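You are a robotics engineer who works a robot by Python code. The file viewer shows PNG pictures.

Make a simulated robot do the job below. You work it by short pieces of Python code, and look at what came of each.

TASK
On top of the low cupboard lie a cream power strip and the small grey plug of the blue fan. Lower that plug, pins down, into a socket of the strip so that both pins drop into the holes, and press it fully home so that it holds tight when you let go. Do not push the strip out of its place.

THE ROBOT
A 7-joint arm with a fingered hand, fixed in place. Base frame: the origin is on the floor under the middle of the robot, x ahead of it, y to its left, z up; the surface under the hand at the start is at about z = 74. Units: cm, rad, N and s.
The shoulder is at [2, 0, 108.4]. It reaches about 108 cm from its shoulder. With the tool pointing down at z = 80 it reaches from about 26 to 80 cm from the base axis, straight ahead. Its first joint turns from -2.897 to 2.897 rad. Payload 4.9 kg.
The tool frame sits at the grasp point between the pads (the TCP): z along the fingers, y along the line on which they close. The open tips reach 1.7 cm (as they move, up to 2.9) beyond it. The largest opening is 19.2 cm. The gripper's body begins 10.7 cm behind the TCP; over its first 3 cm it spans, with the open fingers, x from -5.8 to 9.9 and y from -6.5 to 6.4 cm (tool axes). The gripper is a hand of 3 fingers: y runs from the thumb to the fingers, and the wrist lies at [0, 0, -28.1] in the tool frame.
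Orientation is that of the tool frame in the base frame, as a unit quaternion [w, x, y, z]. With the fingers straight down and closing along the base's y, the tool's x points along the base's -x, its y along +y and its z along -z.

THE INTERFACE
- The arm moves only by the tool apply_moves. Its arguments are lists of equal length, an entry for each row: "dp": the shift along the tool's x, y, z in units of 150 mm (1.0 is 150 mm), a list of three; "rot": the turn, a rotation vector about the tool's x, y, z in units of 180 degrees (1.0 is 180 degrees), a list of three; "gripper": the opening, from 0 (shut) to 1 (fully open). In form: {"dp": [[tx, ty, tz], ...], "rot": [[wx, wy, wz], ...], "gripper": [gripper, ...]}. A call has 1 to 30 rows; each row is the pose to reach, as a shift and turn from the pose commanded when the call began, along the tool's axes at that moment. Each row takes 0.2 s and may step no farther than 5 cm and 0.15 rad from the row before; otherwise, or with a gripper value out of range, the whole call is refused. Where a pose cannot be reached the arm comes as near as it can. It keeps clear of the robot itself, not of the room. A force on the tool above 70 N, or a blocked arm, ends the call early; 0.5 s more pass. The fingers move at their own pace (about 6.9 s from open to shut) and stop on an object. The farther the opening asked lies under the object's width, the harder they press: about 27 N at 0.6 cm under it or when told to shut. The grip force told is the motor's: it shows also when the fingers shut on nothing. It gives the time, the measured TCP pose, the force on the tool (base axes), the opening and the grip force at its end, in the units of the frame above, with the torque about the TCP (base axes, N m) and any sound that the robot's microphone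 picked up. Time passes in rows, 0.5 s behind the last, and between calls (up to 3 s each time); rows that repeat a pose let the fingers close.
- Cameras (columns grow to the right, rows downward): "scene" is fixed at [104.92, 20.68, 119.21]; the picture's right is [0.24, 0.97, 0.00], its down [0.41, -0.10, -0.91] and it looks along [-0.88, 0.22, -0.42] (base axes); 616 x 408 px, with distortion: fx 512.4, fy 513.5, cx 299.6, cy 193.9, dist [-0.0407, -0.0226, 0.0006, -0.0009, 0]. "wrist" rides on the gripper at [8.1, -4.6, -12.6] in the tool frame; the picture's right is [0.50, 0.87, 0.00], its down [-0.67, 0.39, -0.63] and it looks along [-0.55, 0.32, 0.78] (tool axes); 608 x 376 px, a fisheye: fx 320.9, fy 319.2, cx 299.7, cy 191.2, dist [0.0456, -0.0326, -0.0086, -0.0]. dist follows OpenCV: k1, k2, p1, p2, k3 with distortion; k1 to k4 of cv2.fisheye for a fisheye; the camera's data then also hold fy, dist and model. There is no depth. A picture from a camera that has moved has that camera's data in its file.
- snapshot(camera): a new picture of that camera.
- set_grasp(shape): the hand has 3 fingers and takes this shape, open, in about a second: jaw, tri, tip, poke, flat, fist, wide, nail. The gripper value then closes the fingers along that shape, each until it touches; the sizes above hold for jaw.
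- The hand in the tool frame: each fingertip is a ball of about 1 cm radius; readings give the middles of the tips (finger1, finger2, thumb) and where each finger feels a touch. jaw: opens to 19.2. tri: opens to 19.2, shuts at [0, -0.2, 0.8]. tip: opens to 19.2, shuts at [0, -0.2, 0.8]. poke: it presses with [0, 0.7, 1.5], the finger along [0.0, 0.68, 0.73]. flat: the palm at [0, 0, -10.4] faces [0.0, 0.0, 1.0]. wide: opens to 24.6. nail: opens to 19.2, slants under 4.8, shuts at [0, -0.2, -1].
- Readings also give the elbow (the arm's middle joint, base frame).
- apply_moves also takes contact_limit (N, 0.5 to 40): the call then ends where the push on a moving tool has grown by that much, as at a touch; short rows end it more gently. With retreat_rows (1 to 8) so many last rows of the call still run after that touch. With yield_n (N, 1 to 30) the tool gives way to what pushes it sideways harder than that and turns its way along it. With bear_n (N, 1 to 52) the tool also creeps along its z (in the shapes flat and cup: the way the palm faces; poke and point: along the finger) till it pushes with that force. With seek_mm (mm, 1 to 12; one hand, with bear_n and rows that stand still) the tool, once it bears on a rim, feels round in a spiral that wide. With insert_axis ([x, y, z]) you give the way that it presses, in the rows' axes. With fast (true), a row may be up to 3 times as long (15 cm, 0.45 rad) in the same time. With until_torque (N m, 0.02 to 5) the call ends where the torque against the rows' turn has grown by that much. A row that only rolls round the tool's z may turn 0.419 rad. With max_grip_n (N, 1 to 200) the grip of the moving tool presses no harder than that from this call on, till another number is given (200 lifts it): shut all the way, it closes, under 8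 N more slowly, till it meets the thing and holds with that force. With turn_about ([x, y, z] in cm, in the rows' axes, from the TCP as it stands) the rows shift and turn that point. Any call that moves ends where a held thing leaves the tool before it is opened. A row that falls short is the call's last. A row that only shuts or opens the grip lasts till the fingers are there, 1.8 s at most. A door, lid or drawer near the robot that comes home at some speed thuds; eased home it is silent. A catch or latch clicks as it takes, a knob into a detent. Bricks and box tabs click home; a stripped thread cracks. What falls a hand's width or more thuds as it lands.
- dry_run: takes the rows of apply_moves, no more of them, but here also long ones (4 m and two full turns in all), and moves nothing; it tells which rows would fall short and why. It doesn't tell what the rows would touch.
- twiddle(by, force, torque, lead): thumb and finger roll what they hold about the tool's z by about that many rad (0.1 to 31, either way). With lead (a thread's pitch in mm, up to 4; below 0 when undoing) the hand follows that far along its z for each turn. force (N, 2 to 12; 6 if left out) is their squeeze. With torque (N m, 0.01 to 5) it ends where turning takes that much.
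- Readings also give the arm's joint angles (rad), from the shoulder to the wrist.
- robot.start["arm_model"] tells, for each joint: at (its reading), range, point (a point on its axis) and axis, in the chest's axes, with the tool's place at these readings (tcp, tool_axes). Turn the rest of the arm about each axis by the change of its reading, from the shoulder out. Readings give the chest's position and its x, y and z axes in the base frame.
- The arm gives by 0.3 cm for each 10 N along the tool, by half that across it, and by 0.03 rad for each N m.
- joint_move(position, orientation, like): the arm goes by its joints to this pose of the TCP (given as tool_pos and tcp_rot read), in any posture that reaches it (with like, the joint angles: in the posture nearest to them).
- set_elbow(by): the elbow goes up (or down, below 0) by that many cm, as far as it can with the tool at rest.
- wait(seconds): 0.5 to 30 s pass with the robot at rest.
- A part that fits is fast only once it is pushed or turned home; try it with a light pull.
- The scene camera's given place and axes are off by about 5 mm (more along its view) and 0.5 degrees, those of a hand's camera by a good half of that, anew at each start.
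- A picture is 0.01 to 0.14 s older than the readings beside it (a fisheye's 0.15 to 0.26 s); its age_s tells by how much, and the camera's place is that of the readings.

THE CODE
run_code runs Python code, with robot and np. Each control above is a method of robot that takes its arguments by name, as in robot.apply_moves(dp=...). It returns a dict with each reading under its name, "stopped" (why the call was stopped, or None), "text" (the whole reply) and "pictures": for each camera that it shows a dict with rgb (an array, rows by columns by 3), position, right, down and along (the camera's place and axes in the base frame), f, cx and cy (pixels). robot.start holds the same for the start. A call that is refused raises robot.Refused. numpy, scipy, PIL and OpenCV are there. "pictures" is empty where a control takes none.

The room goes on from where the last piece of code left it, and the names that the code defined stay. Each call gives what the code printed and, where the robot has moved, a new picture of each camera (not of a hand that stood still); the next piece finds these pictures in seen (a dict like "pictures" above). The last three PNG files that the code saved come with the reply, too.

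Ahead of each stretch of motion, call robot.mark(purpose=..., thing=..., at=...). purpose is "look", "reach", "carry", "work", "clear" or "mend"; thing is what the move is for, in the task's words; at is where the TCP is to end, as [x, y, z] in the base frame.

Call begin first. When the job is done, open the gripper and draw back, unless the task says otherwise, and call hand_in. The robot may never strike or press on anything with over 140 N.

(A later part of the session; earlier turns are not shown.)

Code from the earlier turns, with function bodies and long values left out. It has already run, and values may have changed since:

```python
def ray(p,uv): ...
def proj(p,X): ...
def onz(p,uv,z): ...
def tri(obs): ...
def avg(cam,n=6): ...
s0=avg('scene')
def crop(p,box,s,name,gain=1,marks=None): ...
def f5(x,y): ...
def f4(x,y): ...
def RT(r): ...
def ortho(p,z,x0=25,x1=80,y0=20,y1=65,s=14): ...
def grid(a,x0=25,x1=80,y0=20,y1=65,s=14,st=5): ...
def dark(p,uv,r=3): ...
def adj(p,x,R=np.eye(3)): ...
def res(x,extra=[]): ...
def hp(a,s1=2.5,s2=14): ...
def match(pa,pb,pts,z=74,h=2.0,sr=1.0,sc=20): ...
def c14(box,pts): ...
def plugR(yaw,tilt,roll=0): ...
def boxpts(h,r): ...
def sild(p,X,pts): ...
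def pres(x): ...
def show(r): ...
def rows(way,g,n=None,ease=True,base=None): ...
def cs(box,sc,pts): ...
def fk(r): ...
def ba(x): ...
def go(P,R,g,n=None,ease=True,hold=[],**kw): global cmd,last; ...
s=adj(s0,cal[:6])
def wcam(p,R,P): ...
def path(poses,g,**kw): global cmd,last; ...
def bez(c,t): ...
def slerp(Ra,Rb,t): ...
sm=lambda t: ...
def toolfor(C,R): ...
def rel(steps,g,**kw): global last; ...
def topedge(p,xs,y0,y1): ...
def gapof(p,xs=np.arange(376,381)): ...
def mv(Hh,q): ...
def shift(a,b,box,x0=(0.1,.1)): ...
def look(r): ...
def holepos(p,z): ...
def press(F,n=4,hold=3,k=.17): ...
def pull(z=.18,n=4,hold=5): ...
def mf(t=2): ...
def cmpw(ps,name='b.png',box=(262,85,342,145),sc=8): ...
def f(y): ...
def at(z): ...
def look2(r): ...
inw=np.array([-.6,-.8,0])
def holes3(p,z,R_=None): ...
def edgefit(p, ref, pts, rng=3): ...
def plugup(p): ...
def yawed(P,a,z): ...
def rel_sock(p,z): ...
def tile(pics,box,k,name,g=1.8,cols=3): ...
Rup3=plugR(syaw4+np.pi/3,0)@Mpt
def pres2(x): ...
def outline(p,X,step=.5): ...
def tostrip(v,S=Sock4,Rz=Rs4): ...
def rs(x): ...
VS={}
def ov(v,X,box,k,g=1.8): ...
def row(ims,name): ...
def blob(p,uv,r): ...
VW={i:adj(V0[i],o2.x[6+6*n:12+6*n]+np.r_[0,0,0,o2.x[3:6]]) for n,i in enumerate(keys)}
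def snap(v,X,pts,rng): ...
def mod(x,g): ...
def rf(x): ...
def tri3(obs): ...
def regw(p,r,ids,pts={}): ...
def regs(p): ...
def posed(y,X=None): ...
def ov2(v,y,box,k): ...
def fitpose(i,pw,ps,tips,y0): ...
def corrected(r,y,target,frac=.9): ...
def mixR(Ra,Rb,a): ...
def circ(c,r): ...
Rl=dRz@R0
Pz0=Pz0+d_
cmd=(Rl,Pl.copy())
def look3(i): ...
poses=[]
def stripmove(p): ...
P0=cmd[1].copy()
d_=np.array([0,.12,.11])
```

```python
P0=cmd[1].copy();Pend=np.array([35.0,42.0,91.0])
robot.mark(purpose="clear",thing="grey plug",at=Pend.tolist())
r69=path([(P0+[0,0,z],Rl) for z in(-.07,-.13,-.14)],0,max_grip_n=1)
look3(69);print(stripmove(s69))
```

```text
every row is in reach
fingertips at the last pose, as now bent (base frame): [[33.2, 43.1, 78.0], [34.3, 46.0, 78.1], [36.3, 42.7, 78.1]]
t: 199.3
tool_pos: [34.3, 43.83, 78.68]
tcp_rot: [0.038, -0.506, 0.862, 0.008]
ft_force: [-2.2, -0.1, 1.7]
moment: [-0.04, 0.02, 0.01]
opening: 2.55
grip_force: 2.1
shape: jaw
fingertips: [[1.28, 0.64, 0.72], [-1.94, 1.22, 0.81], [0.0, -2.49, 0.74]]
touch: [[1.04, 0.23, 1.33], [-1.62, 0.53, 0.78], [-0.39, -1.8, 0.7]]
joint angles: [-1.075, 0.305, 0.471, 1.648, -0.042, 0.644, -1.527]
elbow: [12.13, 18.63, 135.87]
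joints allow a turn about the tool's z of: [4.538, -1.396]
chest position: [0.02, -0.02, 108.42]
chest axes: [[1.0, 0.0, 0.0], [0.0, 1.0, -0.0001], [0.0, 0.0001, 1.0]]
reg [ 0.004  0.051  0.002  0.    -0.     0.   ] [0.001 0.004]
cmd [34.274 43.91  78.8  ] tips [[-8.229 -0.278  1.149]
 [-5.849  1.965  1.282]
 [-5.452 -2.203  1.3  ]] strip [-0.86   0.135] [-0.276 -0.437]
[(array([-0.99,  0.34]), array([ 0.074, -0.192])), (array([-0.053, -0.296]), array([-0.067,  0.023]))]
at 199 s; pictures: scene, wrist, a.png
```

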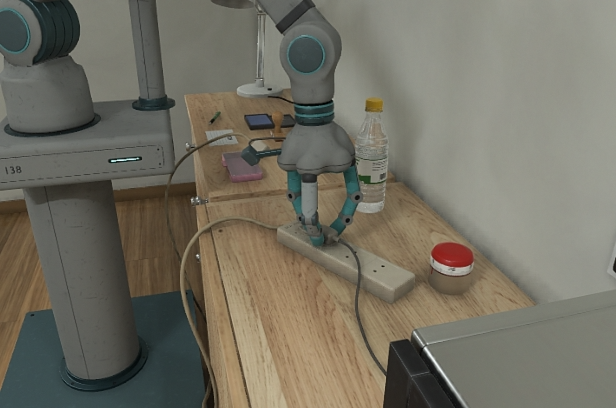

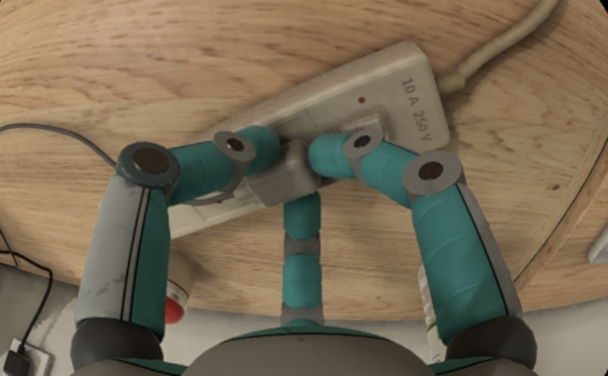

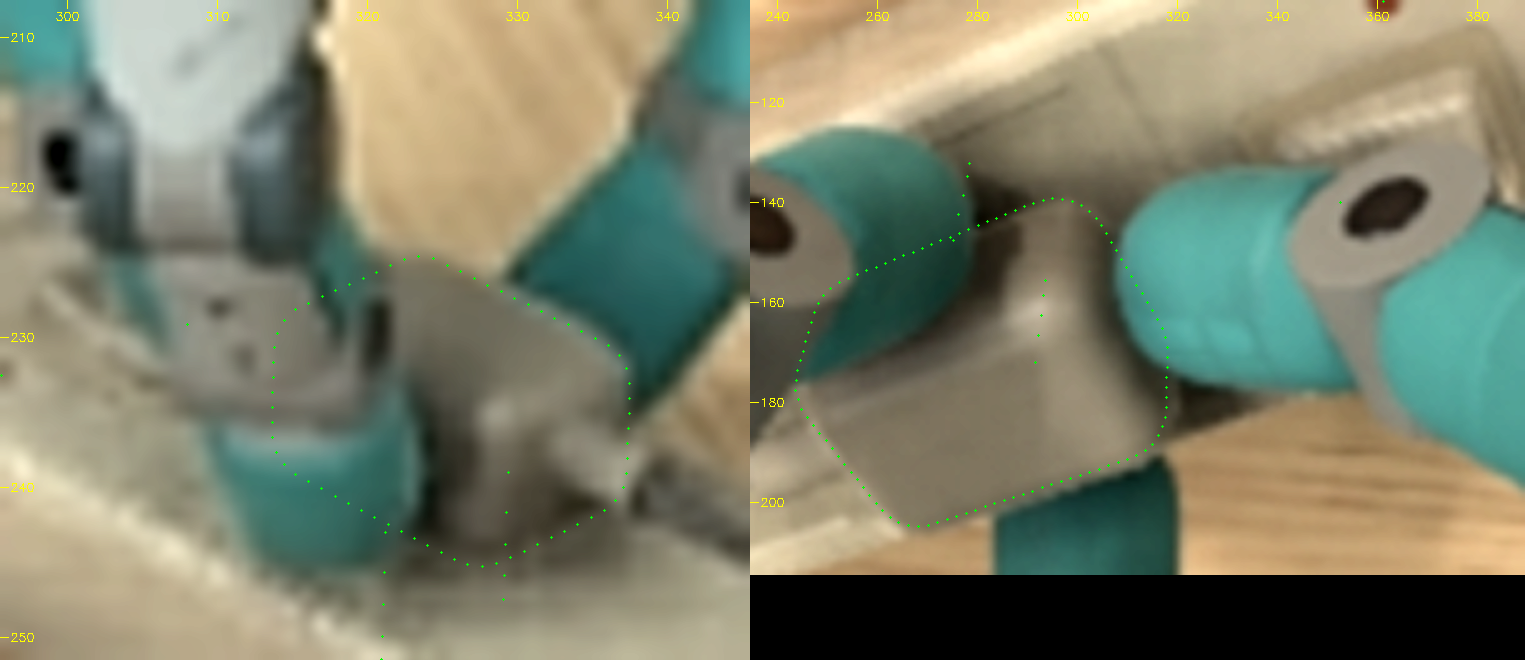

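```python
P0=cmd[1].copy();Pend=np.array([35.5,43.2,91.0])
robot.mark(purpose="clear",thing="grey plug",at=Pend.tolist())
zs=[.18,.34,.54,.85,1.35,2.1,3.2,4.7,6.5,8.3,9.9,11.1,11.9,12.2]
poses=[];g=[]
for n,z in enumerate(zs):
    a=float(sm(np.clip((z-2.1)/10.1,0,1)))
    P=P0+(Pend-P0)*[a,a,0]+[0,0,z];poses.append((P,mixR(Rl,Rup3,a)));g.append(0 if n==0 else (3.8/19.2 if n<5 else 7.5/19.2))
r70=path(poses,g)
s70=avg('scene',16);w70=avg('wrist');VS[70]=regs(s70);VW[70]=regw(w70,r70,[6,7])
print(stripmove(s70))
y=np.r_[-5.5,0,.1,0,0,0]
c=proj(VW[70],[-6.5,0,1])[0].astype(int)
row([ov2(VS[70],y,(292,212,346,254),14),ov2(VW[70],y,(c[0]-45,max(c[1]-40,0),c[0]+55,c[1]+35),7)],'a.png')
tile([('s0',s0),('s70',s70)],(270,205,425,310),5,'b.png',g=1.5,cols=2)
tile([('s0',s0),('s70',s70)],(0,0,616,408),1,'c.png',g=1.2,cols=2)
```

```text
every row is in reach
fingertips at the last pose, as now bent (base frame): [[34.2, 42.3, 90.2], [35.6, 45.4, 90.1], [37.6, 41.7, 90.2]]
t: 202.6
tool_pos: [35.45, 42.96, 90.83]
tcp_rot: [0.0, -0.484, 0.875, 0.0]
ft_force: [0.3, -0.5, 1.0]
moment: [0.0, -0.03, -0.01]
opening: 7.54
grip_force: 0.1
shape: jaw
fingertips: [[4.16, 2.39, 0.84], [-4.04, 2.31, 0.68], [-0.04, -4.7, 0.84]]
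joint angles: [-1.035, 0.215, 0.353, 1.595, -0.002, 0.979, -1.546]
elbow: [10.77, 14.48, 139.23]
joints allow a turn about the tool's z of: [4.538, -1.396]
chest position: [0.02, -0.02, 108.42]
chest axes: [[1.0, 0.0, -0.0001], [0.0, 1.0, -0.0001], [0.0001, 0.0001, 1.0]]
reg [-0.112 -0.005 -0.128 -0.    -0.     0.005] [-1.463  2.191  1.481 -2.267]
[(array([-0.955,  0.273]), array([ 0.053, -0.18 ])), (array([-0.029, -0.316]), array([-0.071,  0.029]))]
at 203 s; pictures: scene, wrist, a.png, b.png, c.png
```

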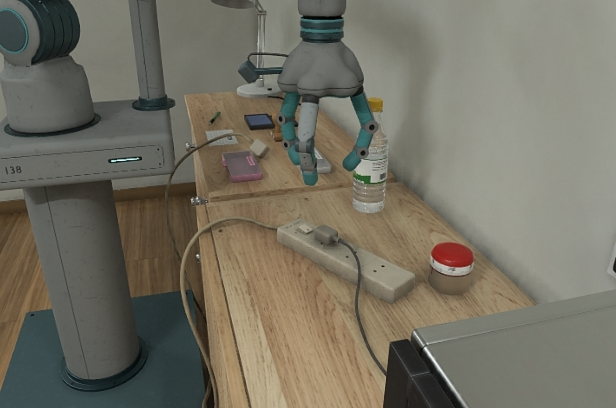

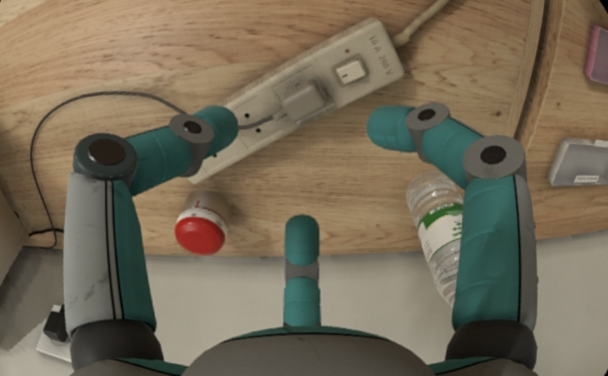

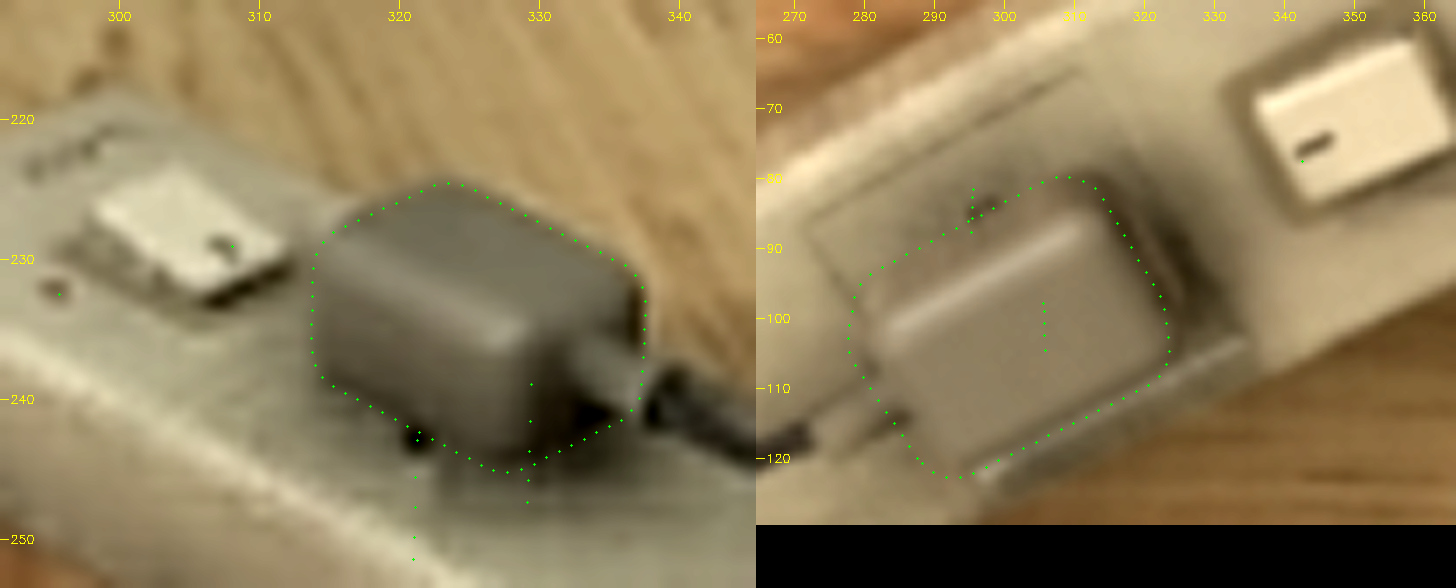

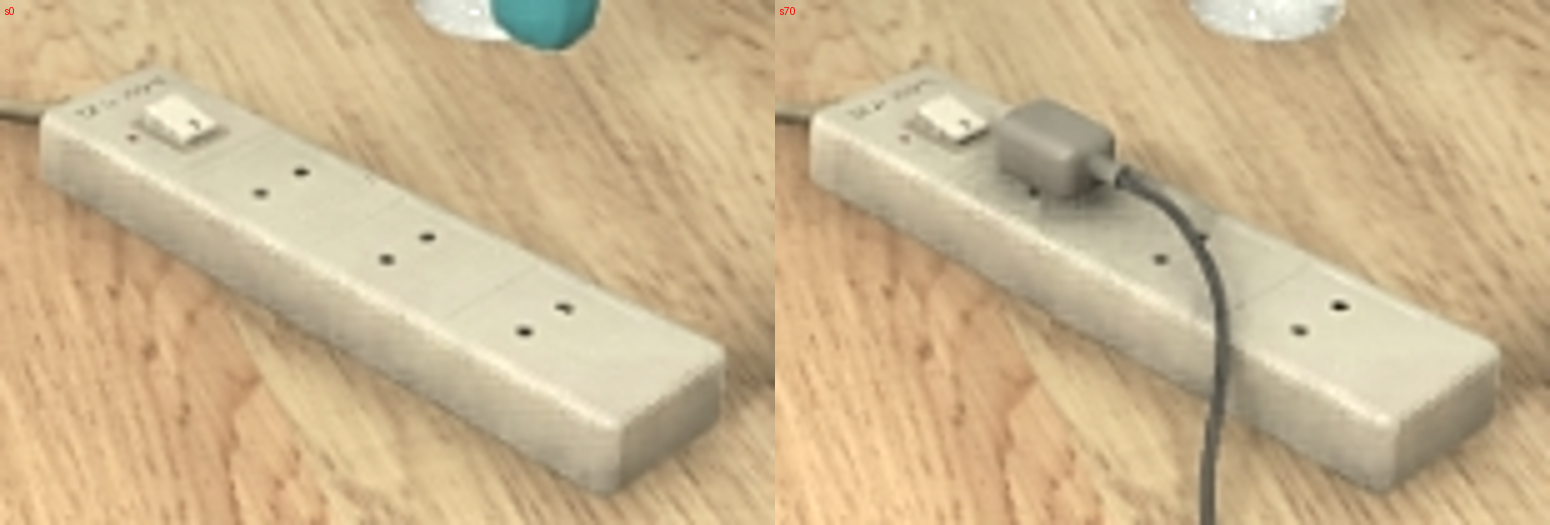

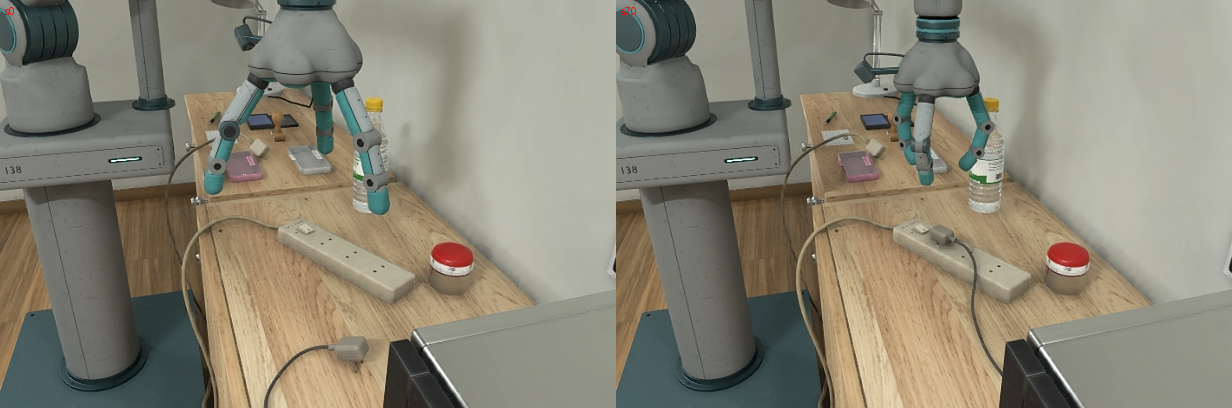

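Request:
hand_in()

```text
Handed in.
```

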